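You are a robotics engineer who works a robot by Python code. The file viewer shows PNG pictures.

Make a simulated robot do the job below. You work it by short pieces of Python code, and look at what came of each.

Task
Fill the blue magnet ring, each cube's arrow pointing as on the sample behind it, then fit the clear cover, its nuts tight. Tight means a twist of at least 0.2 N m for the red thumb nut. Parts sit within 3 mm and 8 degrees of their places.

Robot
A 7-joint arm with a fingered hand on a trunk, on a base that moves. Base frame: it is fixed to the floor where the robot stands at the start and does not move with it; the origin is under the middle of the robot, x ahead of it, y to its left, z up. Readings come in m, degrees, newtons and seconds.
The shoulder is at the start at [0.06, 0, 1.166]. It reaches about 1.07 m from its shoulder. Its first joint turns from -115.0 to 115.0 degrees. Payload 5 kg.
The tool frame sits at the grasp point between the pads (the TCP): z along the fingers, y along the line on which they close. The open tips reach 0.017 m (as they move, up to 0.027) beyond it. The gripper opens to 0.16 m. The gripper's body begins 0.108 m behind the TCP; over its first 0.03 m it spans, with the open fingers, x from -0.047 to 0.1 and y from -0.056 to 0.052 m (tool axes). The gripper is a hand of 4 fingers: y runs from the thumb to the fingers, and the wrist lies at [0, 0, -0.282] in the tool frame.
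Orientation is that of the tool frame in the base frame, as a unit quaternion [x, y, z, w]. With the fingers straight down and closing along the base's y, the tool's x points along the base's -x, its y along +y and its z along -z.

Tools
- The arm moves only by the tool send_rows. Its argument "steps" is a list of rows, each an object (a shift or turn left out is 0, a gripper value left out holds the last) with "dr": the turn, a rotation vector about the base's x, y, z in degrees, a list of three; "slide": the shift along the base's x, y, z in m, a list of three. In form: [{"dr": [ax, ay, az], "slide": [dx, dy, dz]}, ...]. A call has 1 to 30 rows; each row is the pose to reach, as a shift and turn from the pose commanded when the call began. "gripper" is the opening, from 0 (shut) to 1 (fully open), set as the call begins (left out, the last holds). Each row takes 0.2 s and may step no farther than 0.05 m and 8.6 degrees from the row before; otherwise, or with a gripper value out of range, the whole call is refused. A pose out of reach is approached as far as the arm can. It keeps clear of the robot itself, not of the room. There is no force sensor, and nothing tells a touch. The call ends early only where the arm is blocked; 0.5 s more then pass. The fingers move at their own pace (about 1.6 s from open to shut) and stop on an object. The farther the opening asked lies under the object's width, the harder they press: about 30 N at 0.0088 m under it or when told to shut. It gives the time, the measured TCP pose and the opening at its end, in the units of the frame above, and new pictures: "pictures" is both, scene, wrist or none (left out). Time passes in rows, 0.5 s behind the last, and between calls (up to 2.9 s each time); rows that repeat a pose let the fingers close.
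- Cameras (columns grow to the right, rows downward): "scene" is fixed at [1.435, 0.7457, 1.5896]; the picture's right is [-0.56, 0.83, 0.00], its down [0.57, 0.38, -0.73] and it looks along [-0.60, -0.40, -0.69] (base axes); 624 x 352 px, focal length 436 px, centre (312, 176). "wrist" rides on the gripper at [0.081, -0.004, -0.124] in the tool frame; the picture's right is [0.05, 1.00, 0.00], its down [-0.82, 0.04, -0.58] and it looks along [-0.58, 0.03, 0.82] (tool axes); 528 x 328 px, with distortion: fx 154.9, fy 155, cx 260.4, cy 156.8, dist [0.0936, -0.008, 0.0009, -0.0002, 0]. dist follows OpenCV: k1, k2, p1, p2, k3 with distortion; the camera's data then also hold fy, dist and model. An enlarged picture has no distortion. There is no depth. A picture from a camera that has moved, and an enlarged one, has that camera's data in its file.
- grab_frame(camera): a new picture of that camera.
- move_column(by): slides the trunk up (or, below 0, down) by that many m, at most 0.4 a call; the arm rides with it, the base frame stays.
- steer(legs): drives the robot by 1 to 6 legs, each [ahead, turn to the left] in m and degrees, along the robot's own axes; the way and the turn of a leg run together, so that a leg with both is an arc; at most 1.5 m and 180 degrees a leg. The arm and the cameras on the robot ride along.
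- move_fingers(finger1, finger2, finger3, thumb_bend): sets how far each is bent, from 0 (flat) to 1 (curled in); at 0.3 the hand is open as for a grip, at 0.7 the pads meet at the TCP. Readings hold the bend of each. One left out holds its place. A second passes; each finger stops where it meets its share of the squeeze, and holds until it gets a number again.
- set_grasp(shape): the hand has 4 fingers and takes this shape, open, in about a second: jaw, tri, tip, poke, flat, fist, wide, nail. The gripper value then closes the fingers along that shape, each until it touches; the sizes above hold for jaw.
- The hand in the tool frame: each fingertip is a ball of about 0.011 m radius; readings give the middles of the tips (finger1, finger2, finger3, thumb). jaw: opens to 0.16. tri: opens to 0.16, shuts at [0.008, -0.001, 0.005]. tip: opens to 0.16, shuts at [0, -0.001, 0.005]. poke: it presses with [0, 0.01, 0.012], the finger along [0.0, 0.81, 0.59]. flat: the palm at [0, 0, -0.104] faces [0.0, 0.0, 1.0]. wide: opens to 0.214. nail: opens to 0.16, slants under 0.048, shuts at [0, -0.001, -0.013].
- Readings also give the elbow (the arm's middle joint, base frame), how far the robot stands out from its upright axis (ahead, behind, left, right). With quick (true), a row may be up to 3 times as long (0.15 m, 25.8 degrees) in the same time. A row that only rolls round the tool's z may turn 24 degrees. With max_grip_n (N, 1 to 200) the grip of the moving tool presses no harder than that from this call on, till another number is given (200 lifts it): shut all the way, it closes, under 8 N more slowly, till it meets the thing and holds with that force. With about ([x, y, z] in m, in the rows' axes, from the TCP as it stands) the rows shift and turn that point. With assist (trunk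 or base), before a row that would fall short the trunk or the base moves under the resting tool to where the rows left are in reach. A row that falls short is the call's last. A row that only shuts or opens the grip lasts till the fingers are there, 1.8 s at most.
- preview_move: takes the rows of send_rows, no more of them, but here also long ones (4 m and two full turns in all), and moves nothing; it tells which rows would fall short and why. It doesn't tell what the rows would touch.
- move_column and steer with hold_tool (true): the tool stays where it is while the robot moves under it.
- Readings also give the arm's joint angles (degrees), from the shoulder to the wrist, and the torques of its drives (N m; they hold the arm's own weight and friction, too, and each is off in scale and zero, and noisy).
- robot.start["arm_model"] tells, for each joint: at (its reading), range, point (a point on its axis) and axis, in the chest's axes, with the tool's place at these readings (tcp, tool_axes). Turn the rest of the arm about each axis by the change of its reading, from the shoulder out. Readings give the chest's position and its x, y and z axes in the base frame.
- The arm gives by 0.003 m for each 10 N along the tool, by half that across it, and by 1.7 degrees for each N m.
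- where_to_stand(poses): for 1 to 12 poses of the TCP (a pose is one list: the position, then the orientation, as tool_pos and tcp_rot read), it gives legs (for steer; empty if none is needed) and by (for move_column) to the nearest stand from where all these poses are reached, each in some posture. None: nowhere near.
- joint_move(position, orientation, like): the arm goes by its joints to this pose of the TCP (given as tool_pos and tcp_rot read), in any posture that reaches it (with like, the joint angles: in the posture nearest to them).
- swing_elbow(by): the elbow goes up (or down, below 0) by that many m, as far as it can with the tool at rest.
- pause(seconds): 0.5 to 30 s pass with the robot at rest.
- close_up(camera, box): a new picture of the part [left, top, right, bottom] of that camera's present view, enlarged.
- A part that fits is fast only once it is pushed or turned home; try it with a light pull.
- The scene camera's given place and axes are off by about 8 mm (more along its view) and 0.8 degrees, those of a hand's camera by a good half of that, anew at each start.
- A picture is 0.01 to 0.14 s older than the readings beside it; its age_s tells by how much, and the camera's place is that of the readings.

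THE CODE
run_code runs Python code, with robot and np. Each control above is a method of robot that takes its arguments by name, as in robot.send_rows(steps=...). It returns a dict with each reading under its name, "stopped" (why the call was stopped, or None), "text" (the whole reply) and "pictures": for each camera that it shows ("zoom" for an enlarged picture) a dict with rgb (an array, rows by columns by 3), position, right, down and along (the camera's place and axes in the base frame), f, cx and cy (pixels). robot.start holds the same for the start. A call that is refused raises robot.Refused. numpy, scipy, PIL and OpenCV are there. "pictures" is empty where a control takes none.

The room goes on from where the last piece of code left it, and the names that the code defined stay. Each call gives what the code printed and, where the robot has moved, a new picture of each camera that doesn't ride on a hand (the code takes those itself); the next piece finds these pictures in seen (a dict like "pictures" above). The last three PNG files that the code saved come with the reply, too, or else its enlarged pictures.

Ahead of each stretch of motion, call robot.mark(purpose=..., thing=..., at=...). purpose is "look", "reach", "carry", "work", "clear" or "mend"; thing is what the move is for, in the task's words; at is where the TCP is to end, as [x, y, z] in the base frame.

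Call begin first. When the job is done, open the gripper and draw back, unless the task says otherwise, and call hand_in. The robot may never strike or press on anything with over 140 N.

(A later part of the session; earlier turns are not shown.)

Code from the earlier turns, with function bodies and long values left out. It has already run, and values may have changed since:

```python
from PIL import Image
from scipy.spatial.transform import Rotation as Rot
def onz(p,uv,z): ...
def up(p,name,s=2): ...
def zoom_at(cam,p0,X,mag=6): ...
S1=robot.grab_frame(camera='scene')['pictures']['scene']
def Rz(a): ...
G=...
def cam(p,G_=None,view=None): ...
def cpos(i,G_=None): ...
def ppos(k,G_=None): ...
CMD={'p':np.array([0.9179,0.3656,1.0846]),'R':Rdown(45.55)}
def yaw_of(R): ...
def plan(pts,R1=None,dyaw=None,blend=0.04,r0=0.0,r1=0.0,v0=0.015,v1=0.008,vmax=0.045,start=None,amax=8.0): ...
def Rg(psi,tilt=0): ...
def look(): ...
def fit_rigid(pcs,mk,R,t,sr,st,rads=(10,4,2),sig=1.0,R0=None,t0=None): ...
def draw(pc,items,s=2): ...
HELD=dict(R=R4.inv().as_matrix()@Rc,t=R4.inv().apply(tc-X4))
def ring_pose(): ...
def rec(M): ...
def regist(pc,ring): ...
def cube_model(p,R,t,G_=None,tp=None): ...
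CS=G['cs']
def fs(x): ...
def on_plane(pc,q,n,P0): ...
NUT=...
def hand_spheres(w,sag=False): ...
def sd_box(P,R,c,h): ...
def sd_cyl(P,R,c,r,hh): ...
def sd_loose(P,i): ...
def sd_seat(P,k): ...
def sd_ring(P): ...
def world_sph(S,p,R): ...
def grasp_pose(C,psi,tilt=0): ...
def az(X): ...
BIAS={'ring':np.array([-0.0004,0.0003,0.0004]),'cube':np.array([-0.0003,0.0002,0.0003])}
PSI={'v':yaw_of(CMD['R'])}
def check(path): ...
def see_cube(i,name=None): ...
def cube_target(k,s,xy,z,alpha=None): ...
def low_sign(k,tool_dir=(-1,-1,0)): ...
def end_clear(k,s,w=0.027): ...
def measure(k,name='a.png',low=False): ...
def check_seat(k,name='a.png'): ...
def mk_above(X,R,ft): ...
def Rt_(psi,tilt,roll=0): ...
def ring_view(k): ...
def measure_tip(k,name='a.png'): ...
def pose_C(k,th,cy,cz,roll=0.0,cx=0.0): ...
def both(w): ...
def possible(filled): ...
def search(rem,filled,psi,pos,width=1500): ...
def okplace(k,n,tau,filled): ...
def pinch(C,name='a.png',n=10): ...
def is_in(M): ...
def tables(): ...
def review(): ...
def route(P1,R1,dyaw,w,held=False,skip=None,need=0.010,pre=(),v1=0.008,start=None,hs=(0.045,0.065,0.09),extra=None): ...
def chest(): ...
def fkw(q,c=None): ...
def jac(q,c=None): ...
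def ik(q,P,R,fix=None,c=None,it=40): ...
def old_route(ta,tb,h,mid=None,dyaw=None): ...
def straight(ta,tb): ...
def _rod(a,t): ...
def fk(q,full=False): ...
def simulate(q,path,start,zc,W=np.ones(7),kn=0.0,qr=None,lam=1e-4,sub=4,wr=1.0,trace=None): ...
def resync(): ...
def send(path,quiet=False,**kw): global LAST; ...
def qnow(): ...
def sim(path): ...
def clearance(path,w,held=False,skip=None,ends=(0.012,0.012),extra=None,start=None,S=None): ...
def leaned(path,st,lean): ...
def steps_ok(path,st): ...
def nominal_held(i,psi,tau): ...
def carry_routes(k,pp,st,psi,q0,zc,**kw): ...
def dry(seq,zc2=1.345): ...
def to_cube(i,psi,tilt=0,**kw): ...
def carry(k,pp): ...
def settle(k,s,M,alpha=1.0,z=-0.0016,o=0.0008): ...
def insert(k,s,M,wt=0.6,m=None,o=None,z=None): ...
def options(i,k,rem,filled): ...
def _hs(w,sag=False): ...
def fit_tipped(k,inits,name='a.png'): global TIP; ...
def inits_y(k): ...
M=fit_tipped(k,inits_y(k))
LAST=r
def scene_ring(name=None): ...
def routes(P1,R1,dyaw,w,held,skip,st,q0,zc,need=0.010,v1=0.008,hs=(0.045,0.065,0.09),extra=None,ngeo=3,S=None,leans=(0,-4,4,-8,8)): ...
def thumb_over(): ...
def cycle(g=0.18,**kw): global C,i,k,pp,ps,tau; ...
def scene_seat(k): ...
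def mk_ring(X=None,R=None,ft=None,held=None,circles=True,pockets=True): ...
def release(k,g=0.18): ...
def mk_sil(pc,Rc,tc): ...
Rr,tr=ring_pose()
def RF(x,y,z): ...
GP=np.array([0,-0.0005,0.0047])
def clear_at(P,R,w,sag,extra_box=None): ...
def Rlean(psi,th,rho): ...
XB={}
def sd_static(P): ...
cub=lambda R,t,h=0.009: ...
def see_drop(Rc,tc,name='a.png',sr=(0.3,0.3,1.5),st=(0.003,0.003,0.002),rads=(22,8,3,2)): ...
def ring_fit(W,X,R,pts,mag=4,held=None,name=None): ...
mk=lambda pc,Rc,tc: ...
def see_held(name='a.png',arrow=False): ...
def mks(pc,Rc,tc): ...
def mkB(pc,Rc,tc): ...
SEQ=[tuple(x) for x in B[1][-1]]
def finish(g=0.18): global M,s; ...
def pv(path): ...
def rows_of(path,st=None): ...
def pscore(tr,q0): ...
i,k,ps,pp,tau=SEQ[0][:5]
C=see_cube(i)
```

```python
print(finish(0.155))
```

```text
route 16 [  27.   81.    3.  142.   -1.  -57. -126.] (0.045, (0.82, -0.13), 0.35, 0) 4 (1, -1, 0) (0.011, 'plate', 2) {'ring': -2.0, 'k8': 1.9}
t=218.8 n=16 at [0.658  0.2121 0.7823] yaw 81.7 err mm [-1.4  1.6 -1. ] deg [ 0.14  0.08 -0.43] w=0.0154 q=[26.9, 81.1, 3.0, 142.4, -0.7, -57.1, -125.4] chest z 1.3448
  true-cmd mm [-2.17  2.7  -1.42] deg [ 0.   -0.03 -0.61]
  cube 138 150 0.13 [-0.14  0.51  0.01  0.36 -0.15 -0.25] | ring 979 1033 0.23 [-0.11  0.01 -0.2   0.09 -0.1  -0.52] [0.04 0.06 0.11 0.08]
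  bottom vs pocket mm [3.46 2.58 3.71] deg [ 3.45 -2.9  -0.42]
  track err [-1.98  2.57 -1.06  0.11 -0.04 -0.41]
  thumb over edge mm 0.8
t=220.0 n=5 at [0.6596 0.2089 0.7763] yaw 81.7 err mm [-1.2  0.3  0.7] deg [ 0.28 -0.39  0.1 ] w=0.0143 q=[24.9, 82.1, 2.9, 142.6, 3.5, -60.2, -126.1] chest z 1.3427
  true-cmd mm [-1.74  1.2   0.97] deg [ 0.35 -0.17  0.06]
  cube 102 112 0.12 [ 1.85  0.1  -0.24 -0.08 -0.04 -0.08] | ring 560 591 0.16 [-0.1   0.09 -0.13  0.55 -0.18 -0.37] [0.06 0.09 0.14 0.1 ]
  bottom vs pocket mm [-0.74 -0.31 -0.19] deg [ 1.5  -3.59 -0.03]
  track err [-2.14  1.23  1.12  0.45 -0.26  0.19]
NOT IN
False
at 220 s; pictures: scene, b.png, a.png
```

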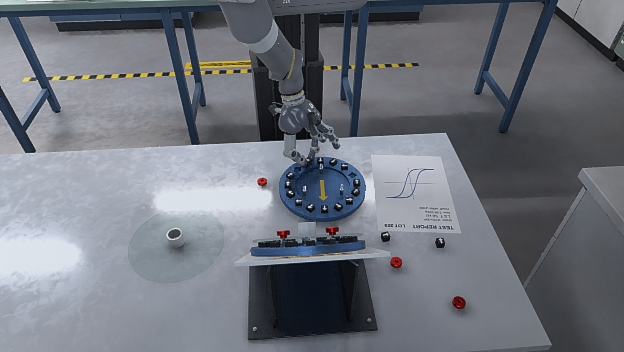

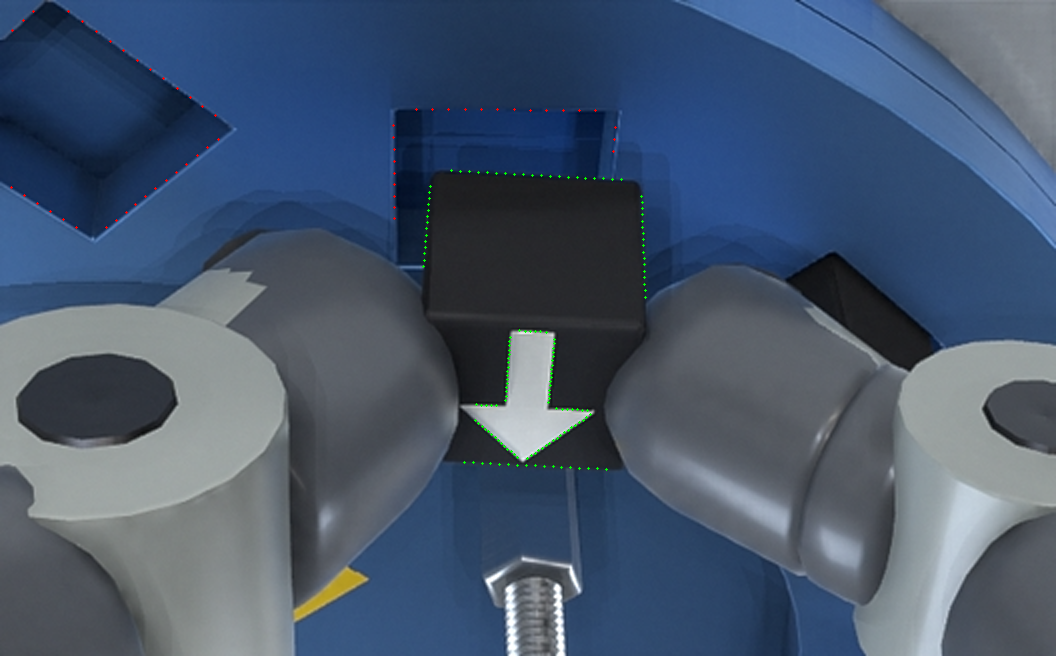

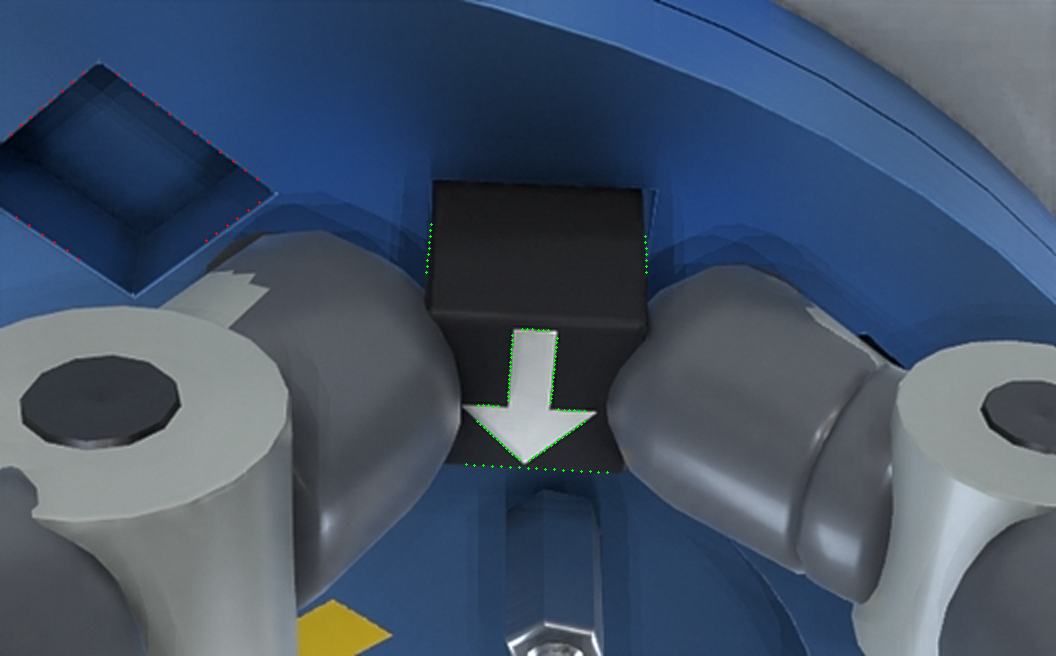

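```python
def nudge(k,M,dang,dmm):
    Rp=ring_pose()[0]@Rz(45*k); D=Rot.from_rotvec(Rp@np.radians(dang)); b=CMD['p']+CMD['R'].apply(HELD['t']-HELD['R'][:,2]*CS)
    P=b+D.apply(CMD['p']-b)+Rp@np.array(dmm)/1000; send([(P,D*CMD['R'])]); return measure(k,low=True)
M=nudge(k,M,[-2,2,0],[0.2,0,-1.2]); print(is_in(M))
```

```text
t=220.7 n=1 at [0.659  0.2099 0.7751] yaw 81.7 err mm [-0.5 -0.2  1.1] deg [ 0.33 -0.31 -0.41] w=0.0139 q=[22.3, 82.5, 4.6, 142.7, 10.4, -61.6, -127.2] chest z 1.3442
  true-cmd mm [-1.77  1.12  0.53] deg [ 0.28 -0.21 -0.36]
  cube 108 112 0.15 [ 2.68 -0.07  0.24 -0.17 -0.06 -0.12] | ring 511 543 0.17 [-0.06  0.04 -0.09  0.33  0.16  0.18] [0.06 0.1  0.13 0.1 ]
  bottom vs pocket mm [-0.71 -0.46 -2.34] deg [-0.54 -2.32 -0.06]
  track err [-1.99  0.86  0.22  0.33 -0.25 -0.28]
True
at 221 s; pictures: scene, a.png
```

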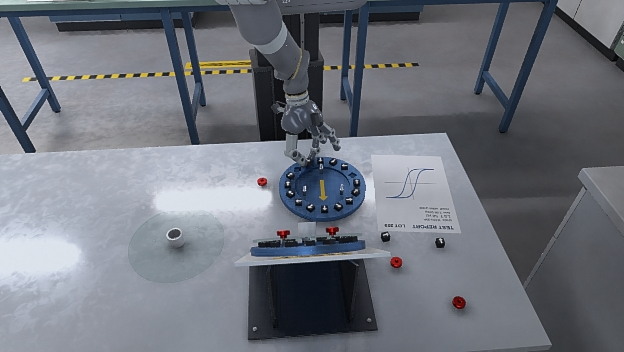

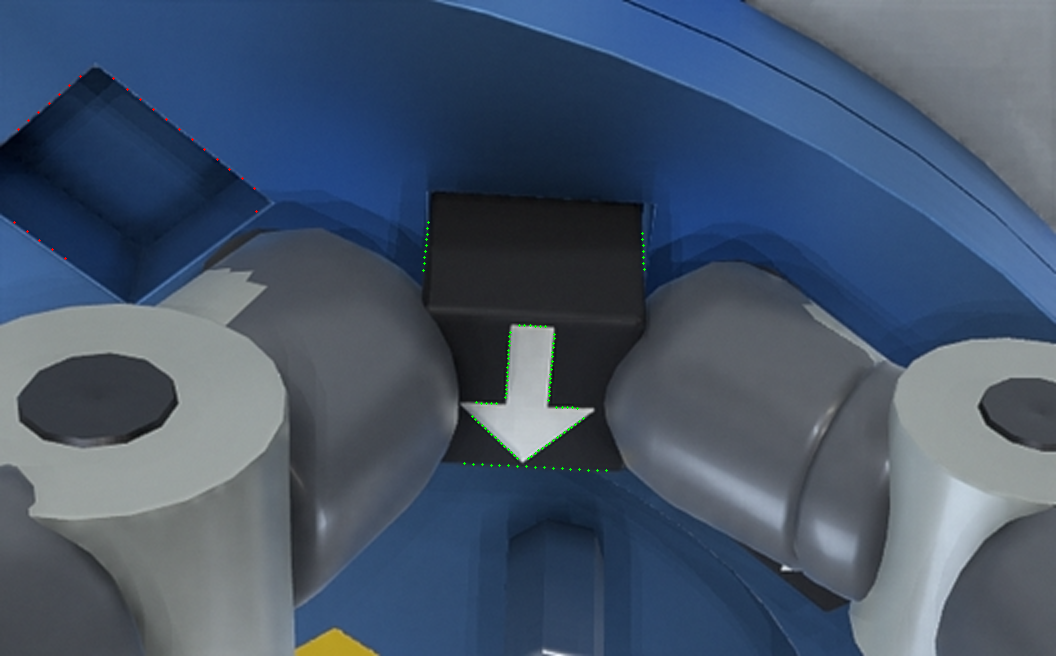

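```python
print(release(k,0.155))
```

```text
t=221.8 n=1 at [0.659  0.2099 0.7751] yaw 81.7 err mm [-0.3 -0.4  1.3] deg [ 0.17 -0.29 -0.41] w=0.0241 q=[22.3, 82.5, 4.6, 142.7, 10.4, -61.6, -127.2] chest z 1.3442
  tips [[0.0298, 0.1044, 0.0004], [0.0001, 0.0222, 0.0061], [-0.0306, 0.0998, 0.0021], [-0.0001, -0.0244, 0.0041]]
  true-cmd mm [-1.6   0.91  0.63] deg [ 0.22 -0.23 -0.38]
  seated 9 [ 0.16 -0.06 -7.62] [ 0.1  -0.24  0.72] 245 259 0.1
True
at 222 s; pictures: scene, a.png
```

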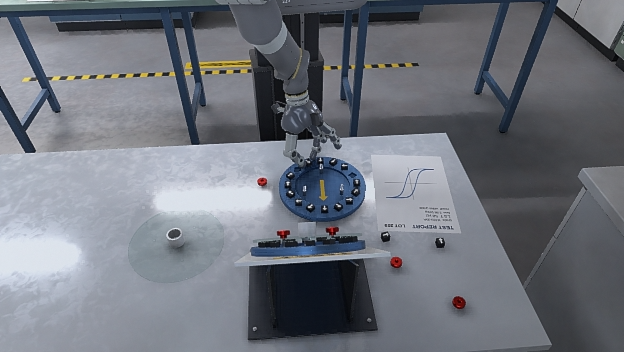

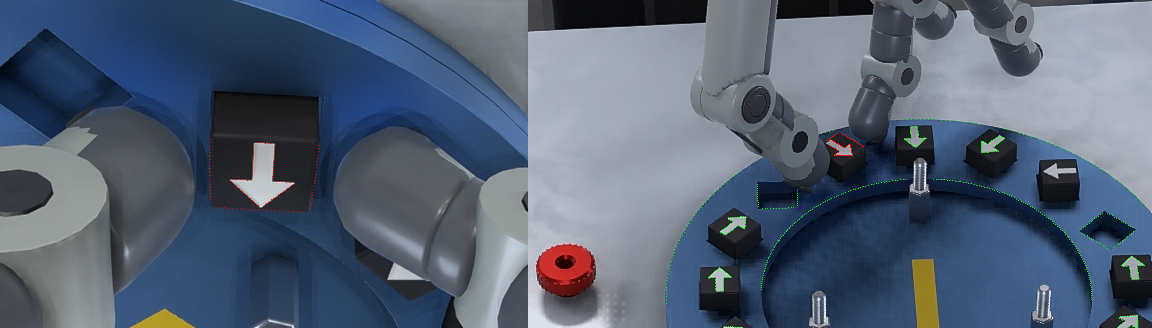

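```python
i,k,ps,pp,tau=SEQ[0][:5]; print('cube',i,'-> pocket',k, BIAS)
to_cube(i,ps,tau,gripper=0.18); SEQ.pop(0); C=see_cube(i); pinch(C)
```

```text
cube 5 -> pocket 5 {'ring': array([-0.0009,  0.0002,  0.    ]), 'cube': array([-0.0001,  0.0004, -0.0001])}
  route 15 [-35.  79. -13.  78.  26.  30. -88.] (0.045, (0.86, -0.08), 0, 0) 8 (0.0078, 'k8', 0)
Traceback (most recent call last):
  File "code134", line 3, in <module>
    to_cube(i,ps,tau,gripper=0.18); SEQ.pop(0); C=see_cube(i); pinch(C)
    ~~~~~~~^^^^^^^^^^^^^^^^^^^^^^^
  File "code75", line 5, in to_cube
    o=routes(P,R,psi-PSI['v'],0.029,False,i,dict(CMD),qnow(),LAST['chest position'][2])[0]; print('  route',len(o['path']),o['q'].round(0),o['d'],o['lean'],o['c']); assert o['bad']<3; check(o['path'])
                                                                                                                                                                            ^^^^^^^^^^
AssertionError
at 222 s; pictures: none, as the robot has not moved
```

```python
a=G[f'a{i}']; psi=a+np.round((ps-a)/90)*90; P,R_=grasp_pose(cpos(i),psi,0); P=P-BIAS['cube']; zc=LAST['chest position'][2]
oo=routes(P,R_,psi-PSI['v'],0.029,False,i,dict(CMD),qnow(),zc)
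for o in oo[:5]:
    tr_=[]; simulate(qnow(),o['path'],(CMD['p'],CMD['R']),zc,trace=tr_); T=np.array(tr_); o['T']=T
    print(len(o['path']),o['q'].round(0),o['d'],o['lean'],round(o['cost'],1),round(o['bad'],1),T[:,3].max().round(1),pv(o['path']))
print(oo[0]['T'].round(0)); print([ (j['range']) for j in robot.start['arm_model']['joints']] if isinstance(robot.start['arm_model'],dict) and 'joints' in robot.start['arm_model'] else robot.start['arm_model'])
```

```text
15 [-35.  79. -13.  78.  26.  30. -88.] (0.045, (0.86, -0.08), 0, 0) 8 18.5 3.7 146.7 every row is in reach
15 [-35.  79. -14.  78.  27.  31. -89.] (0.045, (0.88, -0.03), 0, 0) 8 19.1 4.0 146.8 every row is in reach
15 [-35.  79. -14.  78.  28.  31. -89.] (0.045, (0.82, -0.08), 0, 0) 8 19.2 4.0 146.8 every row is in reach
15 [-36.  79. -14.  78.  28.  31. -90.] (0.045, None, 0, 0.35) 8 19.3 4.0 146.8 every row is in reach
15 [-36.  79. -14.  78.  28.  31. -90.] (0.045, None, 0, 0) 8 19.4 4.1 146.9 every row is in reach
[[  22.   79.    5.  145.   10.  -60. -127.]
 [  24.   74.    6.  147.    6.  -54. -126.]
 [  27.   71.   10.  143.    0.  -41. -124.]
 [  22.   68.   14.  139.    5.  -34. -122.]
 [  18.   67.   16.  133.   10.  -26. -120.]
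 [  13.   65.   17.  127.   15.  -18. -119.]
 [   7.   64.   16.  121.   20.   -9. -117.]
 [  -1.   64.   12.  113.   24.   -0. -114.]
 [  -9.   65.    7.  106.   26.    9. -111.]
 [ -16.   67.    2.   98.   27.   18. -106.]
 [ -22.   69.   -3.   91.   26.   25. -101.]
 [ -31.   71.   -9.   85.   25.   29.  -93.]
 [ -35.   75.  -13.   81.   25.   31.  -89.]
 [ -35.   77.  -13.   79.   25.   31.  -88.]
 [ -35.   79.  -13.   78.   25.   30.  -88.]]
{'at': [10.76, 19.4, 2.03, 112.3, -15.91, 56.41, -113.26], 'range': [[-112.0, 112.0], [-18.0, 155.0], [-147.0, 147.0], [2.0, 147.0], [-164.0, 164.0], [-164.0, 164.0], [-172.0, 172.0]], 'point': [[0.0599, 0.0, -0.0999], [0.0599, 0.0, 0.0001], [0.0978, -0.0072, 0.1095], [0.223, -0.0296, 0.3519], [0.342, -0.0475, 0.2977], [0.5395, -0.0761, 0.12], [0.5395, -0.0761, 0.05]], 'axis': [[0.0, 0.0, -1.0], [0.1868, 0.9824, 0.0], [0.3263, -0.0621, 0.9432], [0.1538, 0.988, 0.0118], [0.7391, -0.1071, -0.665], [0.3421, 0.7956, -0.5], [0.0, 0.0002, -1.0]], 'slides': [False, False, False, False, False, False, False], 'tcp': [0.5395, -0.0761, -0.1618], 'tool_axes': [[-1.0, 0.0001, 0.0], [0.0001, 1.0, 0.0002], [0.0, 0.0002, -1.0]]}
at 222 s; pictures: scene
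```

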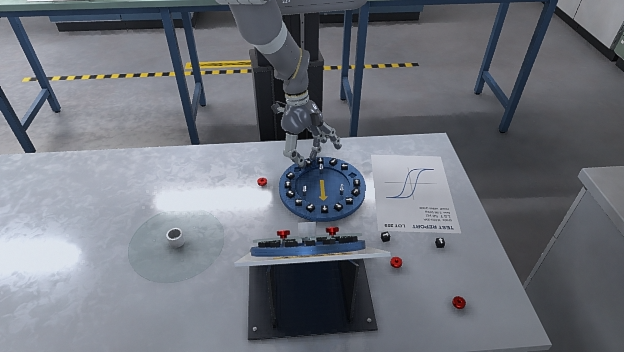

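```python
oo=routes(P,R_,psi-PSI['v'],0.029,False,i,dict(CMD),qnow(),zc,leans=(0,))
base=oo[0]['path']; y0=yaw_of(CMD['R']); T0=CMD['R']*Rg(y0).inv(); path=[]
for n_,(p,Rq) in enumerate(base):
    f_=[0.62,0.2,0][min(n_,2)]; yq=yaw_of(Rq) if n_>1 else y0
    path.append((p,Rot.from_rotvec(T0.as_rotvec()*f_)*Rg(yq)))
path[-1]=base[-1]
tr_=[]; simulate(qnow(),path,(CMD['p'],CMD['R']),zc,trace=tr_); T=np.array(tr_); c=clearance(path,0.029,False,i); print(T[:,3].max(),T[-1].round(0),c,steps_ok(path,CMD),pscore(tr_,qnow()))
assert c[0]>0.005 and steps_ok(path,CMD) and T[:,3].max()<145.5; check(path)
robot.mark(purpose='reach',thing='next magnet cube',at=[float(v) for v in P]); send(path,gripper=0.18); PSI['v']=psi
SEQ.pop(0); C=see_cube(i); pinch(C)
```

```text
144.35813336420262 [-40.  80. -20.  78.  39.  34. -97.] (0.008, 'k8', 0) True (np.float64(1.5866611963268178), 0)
t=225.4 n=15 at [0.7108 0.6378 0.7633] yaw 37.6 err mm [ 0.5 -0.7 -0.2] deg [-0.1  -0.23  0.03] w=0.0294 q=[-40.1, 80.7, -20.7, 77.6, 39.3, 34.4, -97.8] chest z 1.3474
  true-cmd mm [ 1.68 -1.07  0.83] deg [-0.14 -0.16  0.15]
  cube 5 in tool (array([-0.59,  1.72,  6.02]), array([0.21, 0.04, 0.06])) 208 208 0.09 vs map [0.2  1.1  0.37 0.15]
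t=226.9 n=1 at [0.7108 0.6378 0.7633] yaw 37.6 err mm [ 1.  -0.3 -0.7] deg [-0.1  -0.23  0.03] w=0.0157 q=[-40.1, 80.8, -20.7, 77.5, 39.2, 34.5, -97.8] chest z 1.3474
  tips [[0.0306, 0.1135, -0.0045], [0.0002, 0.0158, 0.0059], [-0.0304, 0.1122, -0.0052], [-0.0004, -0.0198, 0.0031]]
  true-cmd mm [ 2.1  -0.67  0.34] deg [-0.13 -0.16  0.13]
  held (array([ 0.22, -1.41,  4.78]), array([ 2.58,  0.04, -0.09])) 165 165 0.14 [ 1.88  1.45 -0.15  1.3  -3.    1.14]
at 227 s; pictures: scene, a.png
```

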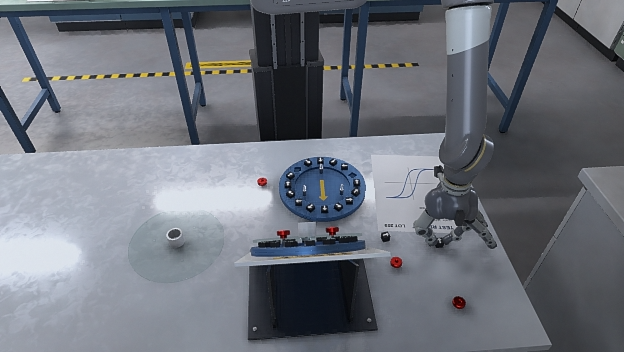

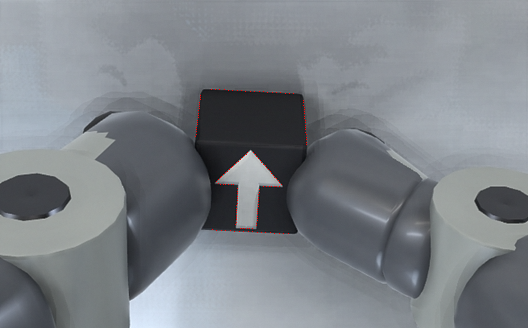

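```python
print(finish(0.17))
```

```text
route 12 [ -12.   69.    8.  128.   31.  -17. -132.] (0.045, (0.84, -0.02), 0, 0) 0 (-1, -1, 0) (0.0143, 'table', 0) {'ring': 0.1, 'k4': 4.5}
t=229.8 n=12 at [0.6258 0.3436 0.7834] yaw 81.2 err mm [-0.2  0.3 -0.4] deg [ 0.23 -0.31 -0.14] w=0.0 q=[-12.5, 68.7, 8.2, 128.4, 30.2, -17.3, -130.4] chest z 1.3452
Traceback (most recent call last):
  File "code137", line 1, in <module>
    print(finish(0.17))
          ~~~~~~^^^^^^
  File "code121", line 6, in finish
    s=carry(k,pp); assert LAST['width']>0.0105,'cube lost'
                          ^^^^^^^^^^^^^^^^^^^^
AssertionError: cube lost
at 230 s; pictures: scene
```

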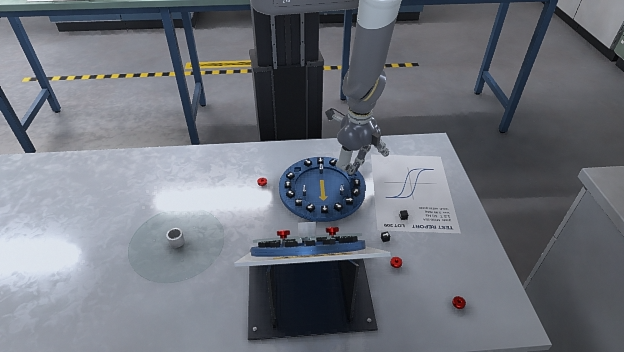

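```python
print(LAST['bend'],LAST['fingertips'])
S=robot.grab_frame(camera='scene')['pictures']['scene']; c5=onz(cam(S),(404,214),G['zt']+0.012); print(c5,((c5-tr)@Rr*1000).round(0))
zs=zoom_at('scene',cam(S1),c5,6); up(zs,'a.png',2)
W,X,R=look(); up(W,'b.png',2)
zw=zoom_at('wrist',cam(W),c5,6); up(zw,'c.png',2)
```

```text
[0.16, 0.71, 0.15, 0.7] [[0.0302, 0.109, -0.0033], [-0.0003, 0.0066, 0.006], [-0.0302, 0.1072, -0.0014], [0.0003, -0.0107, 0.0039]]
[0.6765 0.5256 0.7522] [112. 205.  -4.]
  true-cmd mm [-0.34 -0.62 -0.15] deg [ 0.2  -0.19 -0.22]
at 230 s; pictures: a.png, b.png, c.png
```

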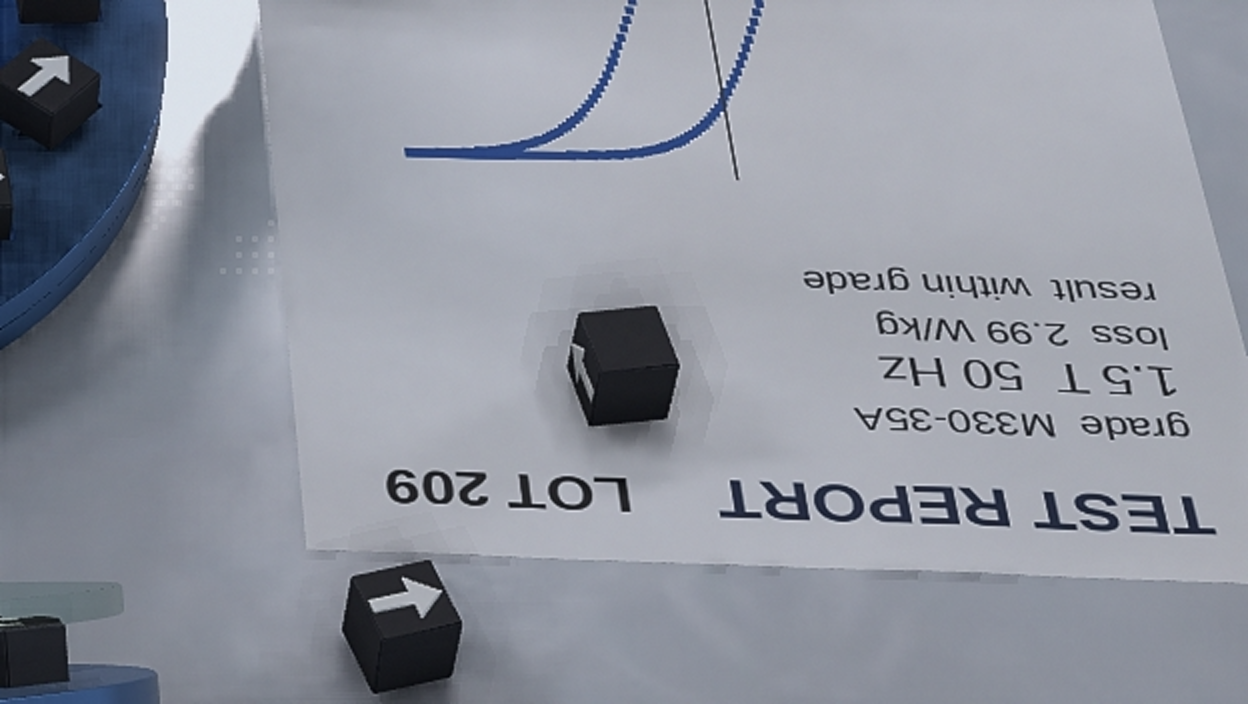

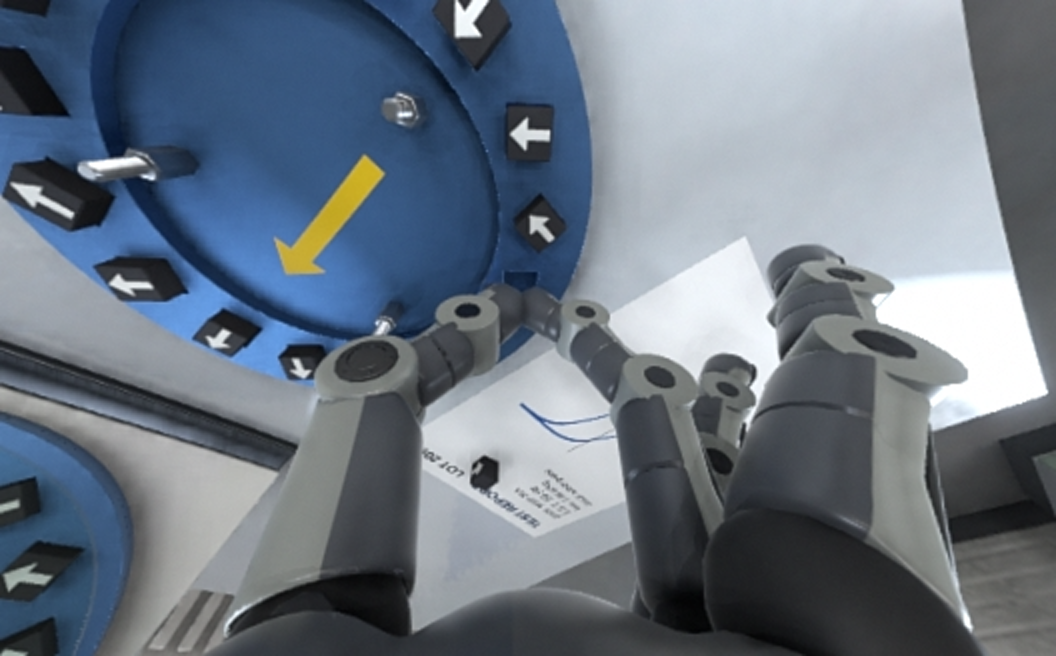

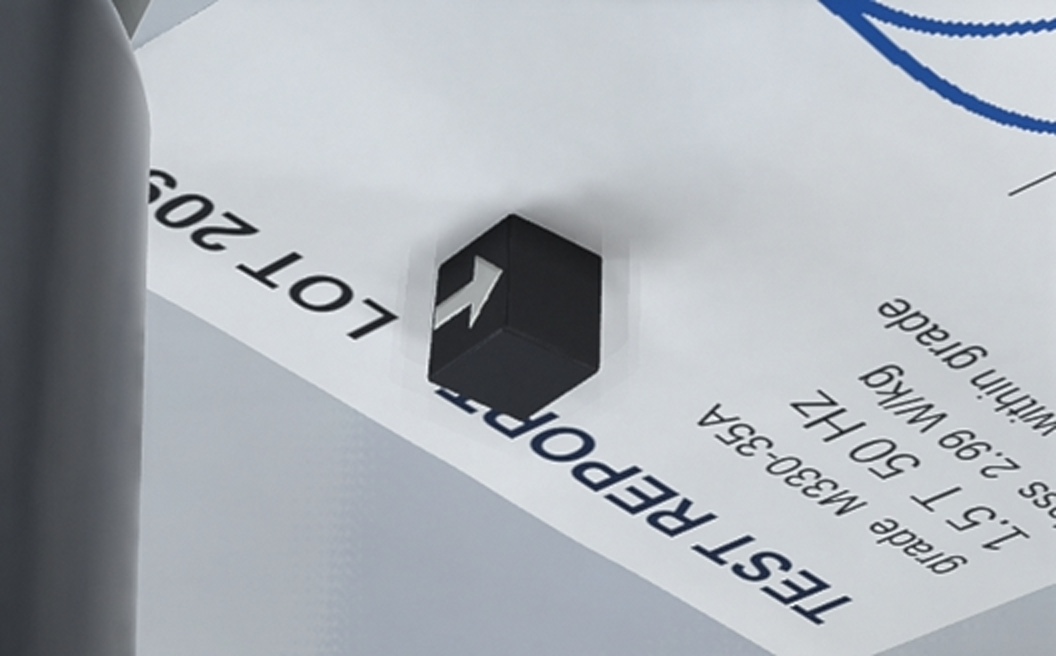

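```python
ft=LAST['fingertips']
def side_R(n_deg,a_sign):
    zc_=np.array([np.cos(np.radians(n_deg)),np.sin(np.radians(n_deg)),0]); xc=a_sign*np.cross([0,0,1],zc_); return np.c_[xc,np.cross(zc_,xc),zc_]
mkS=lambda pc,Rc,tc:[a[cube_model(pc,Rc,tc)[4]>0] for a in cube_model(pc,Rc,tc)[:4]]
ps_=cam(zs); t0=onz(ps_,(314,170),G['zt']+CS); best=None
for n0 in (-30,-38,-46):
    Rc,tc,inf=fit_rigid([ps_],mkS,Rz(n0),t0,[0.1,0.1,8],[0.003,0.003,0.0001],rads=(8,4,2)); print(n0,inf['n'],inf['of'],inf['med'],np.degrees(np.arctan2(Rc[1,0],Rc[0,0])),tc)
    if best is None or inf['med']<best[2]['med']: best=(Rc,tc,inf)
Rc,tc,_=best
rg=ring_fit(W,X,R,[ppos(6),ppos(8),ppos(12)]); pw=regist(cam(zw),rg)
Rc,tc,inf=fit_rigid([ps_,pw],mkS,Rc,tc,[0.1,0.1,3],[0.003,0.003,0.0005],rads=(10,4,2)); print(inf,tc-[0,0,G['zt']+CS])
n5=np.degrees(np.arctan2(Rc[1,0],Rc[0,0])); TC5=tc.copy(); print(n5)
Ra=side_R(n5,-1); ta=tc-[0,0,CS/2]+Ra[:,2]*CS/2
mkAr=lambda pc,Rc,tc:[a[cube_model(pc,Rc,tc)[4]==0] for a in cube_model(pc,Rc,tc)[:4]]
Image.fromarray(np.hstack([draw(pw,[(mkS,Rc,tc),(mkAr,Ra,ta)],1),draw(ps_,[(mkS,Rc,tc),(mkAr,Ra,ta)],1)[12:340]])).save('a.png')
```

```text
-30 120 120 0.12 -48.849809905126826 [0.6775 0.5261 0.758 ]
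-38 120 120 0.12 -48.90569454604188 [0.6775 0.5261 0.758 ]
-46 120 120 0.11 -48.96117373676532 [0.6775 0.5261 0.758 ]
  ring {'n': 233, 'of': 233, 'med': 0.19, 'sd': array([0.1 , 0.06, 0.03, 0.05, 0.05, 0.1 ]), 'x': array([-0.03,  0.01, -0.08,  0.01, -1.21, -0.37])}
{'n': 240, 'of': 240, 'med': 0.13, 'sd': array([0.1 , 0.1 , 0.43, 0.04, 0.05, 0.05]), 'x': array([ 0.01,  0.01, -0.07,  0.27,  0.12,  0.41])} [0.6777 0.5262 0.0004]
-49.02712865372459
at 230 s; pictures: a.png
```

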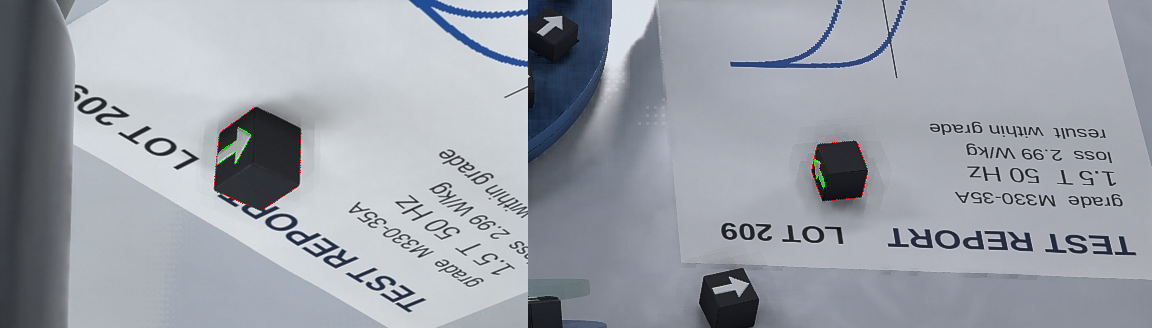

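```python
nA=np.array([np.cos(np.radians(n5)),np.sin(np.radians(n5)),0]); ZP=G['zt']+0.0002
for th in (32,38,43,48):
    for dpsi in (0,3,-3):
        R_=Rlean(n5+dpsi,th,3); gp=np.r_[(TC5+nA*0.0055)[:2],ZP+0.0160]; P=gp-R_.apply(GP)
        print(th,dpsi,clear_at(P,R_,0.028,False),'|',clear_at(P,R_,0.014,True))
```

```text
32 0 {'nut1': (-0.5, (-30, 125, -15)), 'table': (-0.5, (-5, -32, 17))} | {'table': (-7.0, (-30, 94, 5)), 'c3': (8.8, (-30, 87, -21))}
32 3 {'nut1': (3.2, (-30, 125, -15)), 'table': (-0.5, (-5, -32, 17))} | {'table': (-7.0, (-30, 94, 5))}
32 -3 {'nut1': (-2.5, (-30, 125, -15)), 'table': (-0.5, (-5, -32, 17))} | {'table': (-7.0, (-30, 94, 5)), 'c3': (5.2, (-30, 87, -21))}
38 0 {'nut1': (-2.0, (-30, 125, -15)), 'table': (-0.2, (-5, -32, 17))} | {'table': (-9.5, (-30, 94, 5)), 'c3': (7.4, (-30, 87, -21))}
38 3 {'nut1': (2.1, (-30, 125, -15)), 'table': (-0.2, (-5, -32, 17))} | {'table': (-9.5, (-30, 94, 5)), 'c3': (10.6, (-30, 86, -37))}
38 -3 {'nut1': (-4.4, (-30, 125, -15)), 'table': (-0.2, (-5, -32, 17)), 'c3': (11.4, (-30, 91, -41))} | {'table': (-9.5, (-30, 94, 5)), 'c3': (3.5, (-30, 87, -21))}
43 0 {'nut1': (-2.2, (-30, 125, -15)), 'table': (0.1, (-5, -32, 17)), 'c3': (9.6, (-30, 82, -51))} | {'table': (-11.5, (-30, 94, 5)), 'c3': (5.3, (-30, 86, -37))}
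43 3 {'nut1': (2.1, (-30, 125, -15)), 'table': (0.1, (-5, -32, 17)), 'c3': (11.1, (-30, 82, -51))} | {'table': (-11.5, (-30, 94, 5)), 'c3': (7.8, (-30, 86, -37))}
43 -3 {'nut1': (-4.8, (-30, 125, -15)), 'table': (0.1, (-5, -32, 17)), 'c3': (7.9, (-30, 91, -41))} | {'table': (-11.5, (-30, 94, 5)), 'c3': (2.9, (-30, 86, -37))}
48 0 {'nut1': (-1.8, (-30, 125, -15)), 'table': (-2.0, (-30, 119, -10)), 'c3': (4.7, (-30, 82, -51))} | {'table': (-13.3, (-30, 94, 5)), 'c3': (2.6, (-30, 80, -49))}
48 3 {'nut1': (2.6, (-30, 125, -15)), 'table': (-2.0, (-30, 119, -10)), 'c3': (6.6, (-30, 82, -51))} | {'table': (-13.3, (-30, 94, 5)), 'c3': (4.2, (-30, 80, -49))}
48 -3 {'nut1': (-4.6, (-30, 125, -15)), 'table': (-2.0, (-30, 119, -10)), 'c3': (3.4, (-30, 82, -51))} | {'table': (-13.3, (-30, 94, 5)), 'c3': (0.0, (-30, 86, -37))}
at 230 s; pictures: none, as the robot has not moved
```

```python
psi5=n5+4; RD5=Rlean(psi5,32,3.3); gp=np.r_[(TC5+nA*0.0056)[:2],ZP+0.0163]; P=gp-RD5.apply(GP)-[-0.0006,0.0002,0.0003]
print(clear_at(P,RD5,0.029,False))
zc=LAST['chest position'][2]; XB['drop']=(Rz(n5),TC5-[0,0,0.009],0.009)
oo=routes(P+[0,0,0.024],RD5,psi5-PSI['v'],0.029,False,None,dict(CMD),qnow(),zc,need=0.008,hs=(0.045,0.06),v1=0.014); XB.clear()
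o=oo[0]; path=o['path']+[(P+[0,0,0.012],RD5),(P+[0,0,0.004],RD5),(P,RD5)]
tr_=[]; simulate(qnow(),path,(CMD['p'],CMD['R']),zc,trace=tr_); T=np.array(tr_); print(len(path),o['d'],o['lean'],o['c'],o['bad']); print(T[::3].round(0),T[-1].round(0)); assert o['bad']<3; check(path)
robot.mark(purpose='mend',thing='magnet cube that fell on the report: grip it by the corner at its arrow face',at=[float(v) for v in P])
r=send(path,gripper=0.185,max_grip_n=200); PSI['v']=psi5
W,X,R=look(); ft=LAST['fingertips']; print(ft); z=zoom_at('wrist',cam(W),TC5-[0,0,0.008],6); pc=cam(z)
Rc,tc,inf=fit_rigid([pc],mks,Rz(n5),TC5,[0.15,0.15,2],[0.003,0.003,0.0015],rads=(22,10,4,2)); print(inf)
for j in (1,3): print('tip in cube frame',j,((X+R.apply(ft[j])-tc)@Rc*1000).round(1))
Image.fromarray(draw(pc,[(mks,Rc,tc)])).save('a.png')
```

```text
{'nut1': (4.3, (-30, 125, -15)), 'table': (-0.7, (-5, -33, 17))}
22 (0.045, None, 0, 0) 0 (0.0205, 'k4', 0) 0
[[ -13.   65.    8.  130.   30.  -15. -131.]
 [  -1.   63.   15.  130.   34.  -13. -123.]
 [  10.   66.   21.  127.   39.  -12. -114.]
 [  19.   70.   27.  123.   44.  -12. -105.]
 [  25.   74.   32.  120.   51.  -10.  -96.]
 [  28.   78.   34.  115.   59.   -6.  -88.]
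 [  27.   84.   33.  107.   64.   -3.  -83.]
 [  27.   87.   33.  104.   63.   -3.  -84.]] [ 27.  87.  33. 104.  63.  -3. -84.]
t=234.5 n=22 at [0.684  0.5202 0.7604] yaw -45.0 err mm [-0.8 -1.4  2.2] deg [-0.3   0.28 -0.07] w=0.0285 q=[26.3, 86.7, 32.0, 104.6, 60.0, -1.7, -80.8] chest z 1.3457
  true-cmd mm [-1.77  0.03  1.4 ] deg [-0.26  0.13  0.01]
[[0.0301, 0.1224, -0.013], [0.0004, 0.0252, 0.0055], [-0.0294, 0.1251, -0.0147], [0.0001, -0.0274, 0.0041]]
{'n': 120, 'of': 120, 'med': 0.09, 'sd': array([0.13, 0.13, 0.23, 0.03, 0.03, 0.27]), 'x': array([-0.04,  0.03,  0.27, -1.6 ,  0.67,  0.14])}
tip in cube frame 1 [ 4.1 25.3  0.1]
tip in cube frame 3 [  8.5 -27.1  -1.7]
at 235 s; pictures: scene, a.png
```

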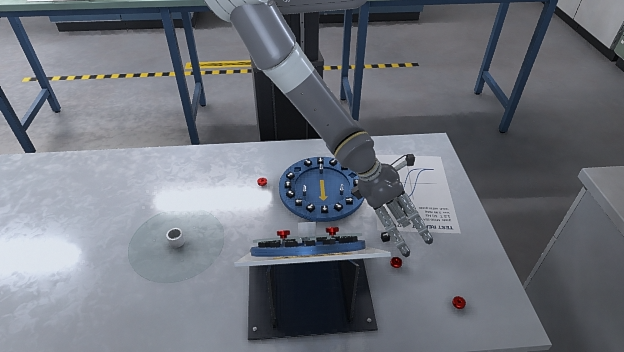

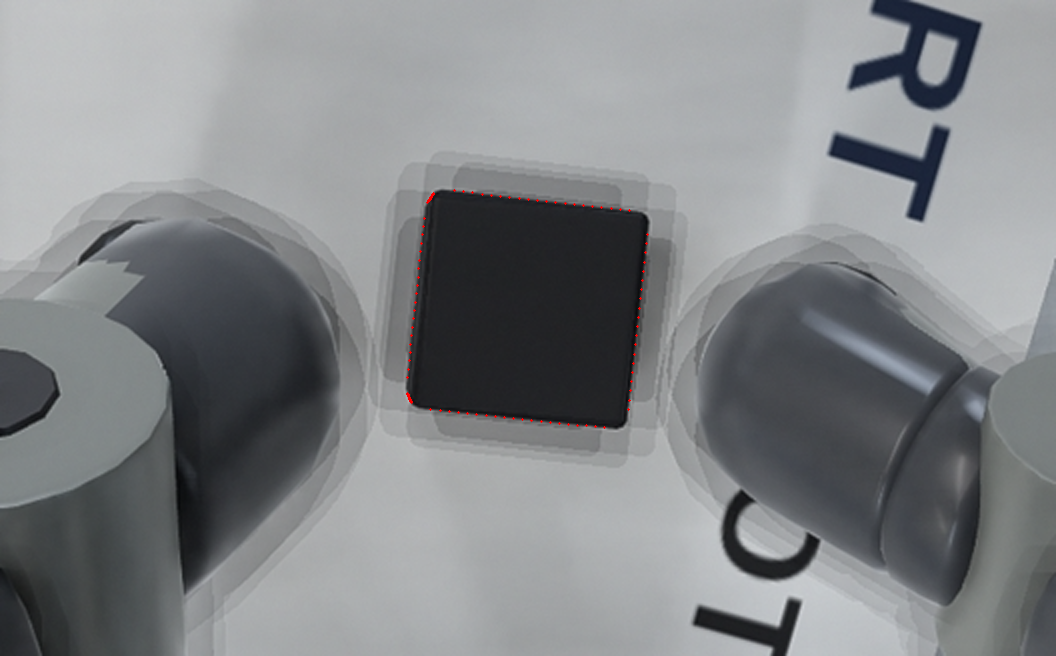

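```python
g0=CMD['p']+CMD['R'].apply(GP)-nA*0.0012-[0,0,0.001]; RD5=Rlean(psi5,32,2.6)
r=send([(g0-RD5.apply(GP),RD5)]*5,gripper=0.0,max_grip_n=11); print(r['fingertips'],r['bend'])
W,X,R=look(); ft=LAST['fingertips']; z=zoom_at('wrist',cam(W),TC5-[0,0,0.008],6); pc=cam(z)
Rc,tc,inf=fit_rigid([pc],mks,Rz(n5),TC5+[-0.0015,0.0005,0],[1.5,1.5,4],[0.003,0.003,0.001],rads=(22,10,4,2)); print(inf)
for j in (1,3): print('tip in cube frame',j,((X+R.apply(ft[j])-tc)@Rc*1000).round(1))
Image.fromarray(draw(pc,[(mks,Rc,tc)])).save('a.png')
zs=zoom_at('scene',cam(S1),(TC5+NUT[1])/2,6); up(zs,'b.png',2)
```

```text
t=236.0 n=5 at [0.6832 0.5211 0.7594] yaw -45.0 err mm [-1.8 -1.1  1.4] deg [-0.15  0.4   0.13] w=0.015 q=[24.5, 85.9, 30.5, 103.9, 60.5, 0.6, -80.5] chest z 1.3456
[[0.0297, 0.1107, -0.0037], [0.0009, 0.0167, 0.0055], [-0.0298, 0.1145, -0.0058], [0.0008, -0.0207, 0.0039]] [0.13, 0.67, 0.11, 0.66]
  true-cmd mm [-1.97 -0.89  1.84] deg [-0.23  0.36  0.07]
{'n': 47, 'of': 69, 'med': 0.11, 'sd': array([1.32, 1.36, 0.36, 0.25, 0.24, 0.41]), 'x': array([-0.7 ,  0.57,  1.95, -0.55, -1.9 ,  0.95])}
tip in cube frame 1 [ 2.8 17.7 -1.5]
tip in cube frame 3 [  5.1 -19.7  -2.2]
at 236 s; pictures: scene, a.png, b.png
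```

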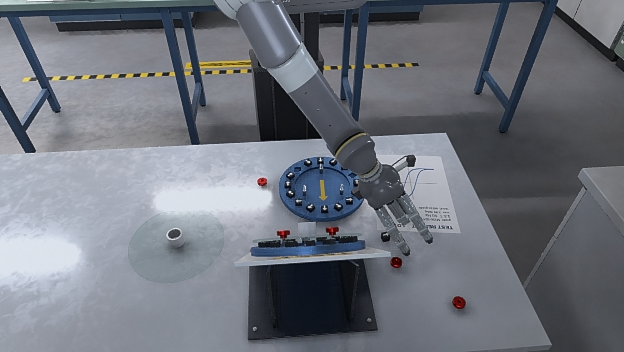

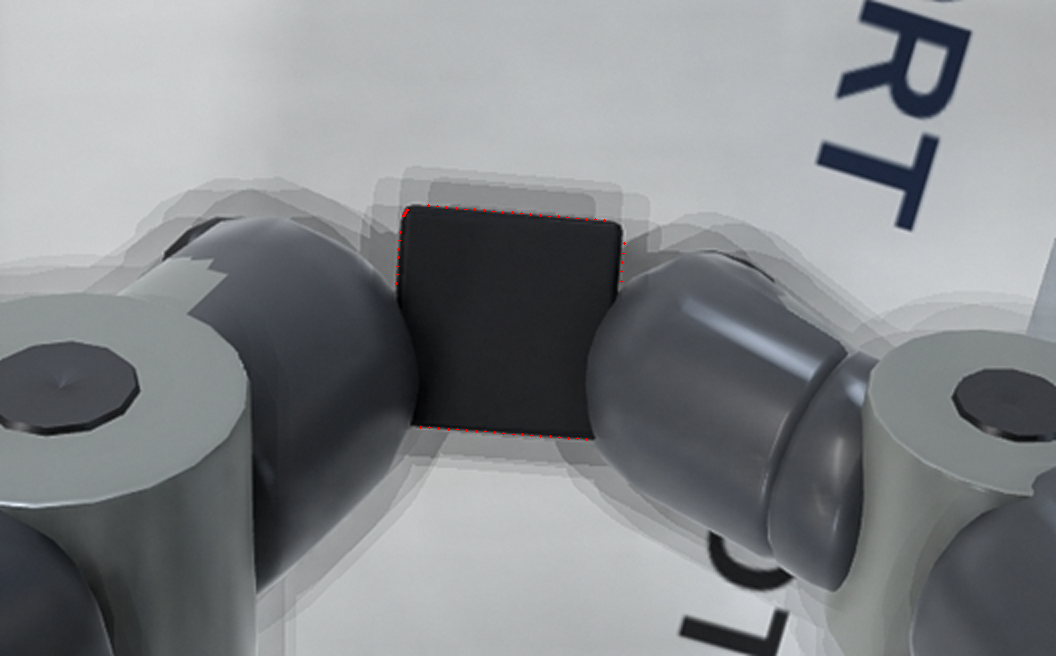

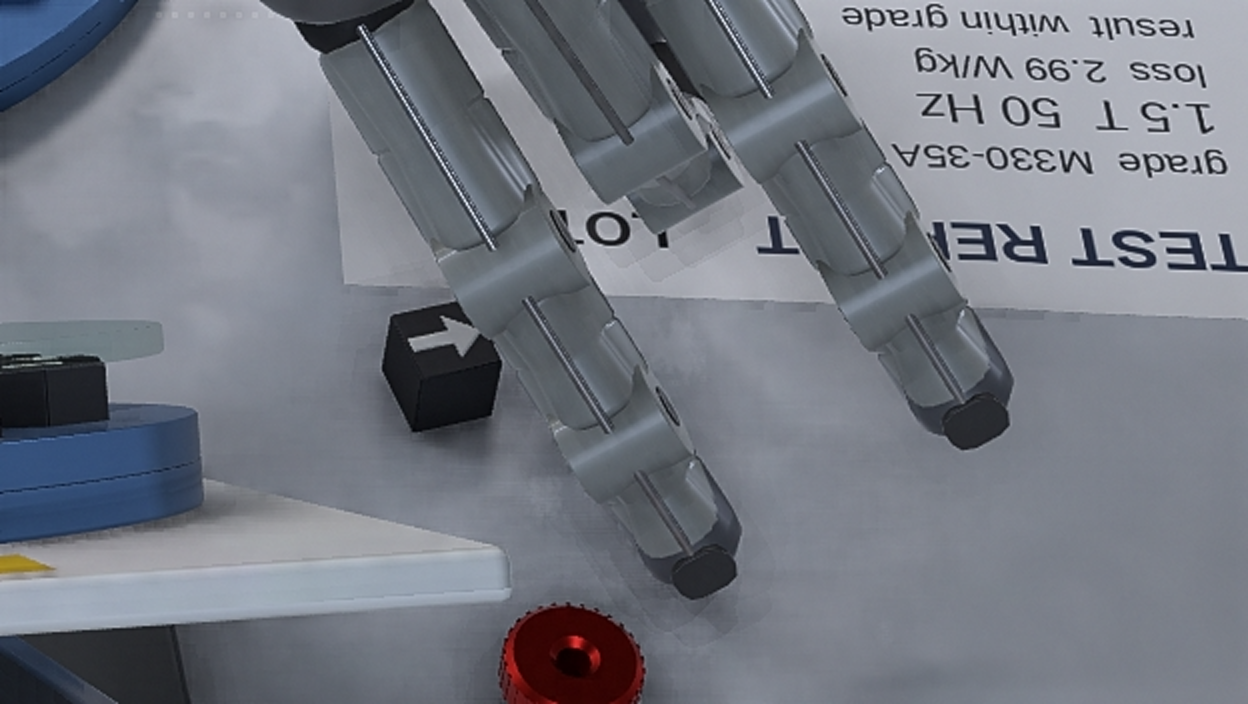

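```python
g0=CMD['p']+CMD['R'].apply(GP); zc=LAST['chest position'][2]
def flip_path(dpsi,shift):
    path=[]; hs_=[0.0055,0.010,0.012,0.012,0.012,0.012,0.0115,0.010,0.008,0.0052,0.0027]; ts_=[0.03,0.12,0.235,0.35,0.465,0.58,0.695,0.81,0.91,0.975,1]
    for h,t in zip(hs_,ts_):
        R_=Rlean(psi5+dpsi*t,32-66*t,2.6+2.7*t); g=g0+[0,0,h]+np.array(shift)*t; path.append((g-R_.apply(GP),R_))
    return path,g
for dpsi in (0,10,20):
    path,g=flip_path(dpsi,-nA*0.012); tr_=[]; simulate(qnow(),path,(CMD['p'],CMD['R']),zc,trace=tr_); T=np.array(tr_)
    print(dpsi,(g[2]-ZP)*1000,steps_ok(path,CMD),T[::2].round(0),clear_at(*path[-1],0.014,True),clear_at(*path[-1],0.03,False))
    P3,R3=grasp_pose(np.r_[g[:2],G['zt']+CS],psi5+dpsi+88,0); p2=plan([path[-1][0]+[0,0,0.03],P3+[0,0,0.03],P3],R3,88,r0=0.015,r1=0.02,start=dict(p=path[-1][0],R=path[-1][1])); tr2=[]; q=simulate(T[-1],p2,path[-1],zc,trace=tr2); print(np.array(tr2)[::3].round(0),q.round(0))
```

```text
0 17.70000000000005 True [[ 24.  85.  32. 105.  62.  -3. -79.]
 [ 15.  80.  32. 107.  71. -19. -70.]
 [  0.  77.  28. 104.  91. -31. -69.]
 [-11.  78.  27.  96. 110. -48. -69.]
 [-20.  83.  26.  85. 125. -66. -68.]
 [-24.  87.  25.  78. 131. -74. -68.]] {'table': (-2.3, (30, 94, 5))} {'table': (-0.1, (5, -34, 17))}
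[[ -24.   85.   25.   81.  131.  -74.  -69.]
 [ -20.   82.   28.   88.  120.  -70.  -84.]
 [ -13.   80.   31.   97.  107.  -64. -102.]
 [  -3.   79.   35.  103.   97.  -55. -126.]
 [   9.   82.   40.  103.   97.  -45. -161.]] [  10.   85.   40.  100.   97.  -44. -166.]
10 17.70000000000005 True [[ 24.  85.  31. 105.  62.  -3. -79.]
 [ 12.  78.  29. 107.  72. -14. -72.]
 [ -4.  75.  24. 104.  92. -26. -74.]
 [-15.  76.  23.  98. 109. -43. -74.]
 [-24.  81.  21.  89. 121. -60. -73.]
 [-28.  84.  20.  83. 126. -67. -72.]] {'table': (-2.3, (30, 94, 5))} {'table': (-0.1, (5, -34, 17))}
[[ -28.   82.   20.   86.  126.  -67.  -73.]
 [ -25.   79.   22.   93.  114.  -63.  -88.]
 [ -18.   77.   25.  101.  102.  -56. -106.]
 [  -8.   75.   29.  105.   93.  -46. -132.]
 [   5.   78.   34.  103.  100.  -38. -173.]] [   6.   82.   35.  100.  100.  -37. -179.]
20 17.70000000000005 True [[ 23.  85.  31. 105.  62.  -2. -79.]
 [  8.  77.  25. 106.  72. -10. -74.]
 [-10.  72.  17. 104.  94. -18. -80.]
 [-20.  74.  16. 100. 108. -35. -80.]
 [-30.  78.  14.  93. 118. -51. -77.]
 [-34.  81.  13.  88. 121. -57. -76.]] {'table': (-2.3, (30, 94, 5))} {'table': (-0.1, (5, -34, 17))}
[[ -34.   79.   13.   91.  121.  -58.  -77.]
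 [ -31.   76.   15.   98.  108.  -53.  -91.]
 [ -25.   73.   17.  104.   95.  -46. -109.]
 [ -15.   71.   20.  107.   89.  -35. -137.]
 [  -2.   74.   27.  103.  105.  -29. -187.]] [  -0.   78.   28.  100.  106.  -30. -193.]
at 236 s; pictures: none, as the robot has not moved
```

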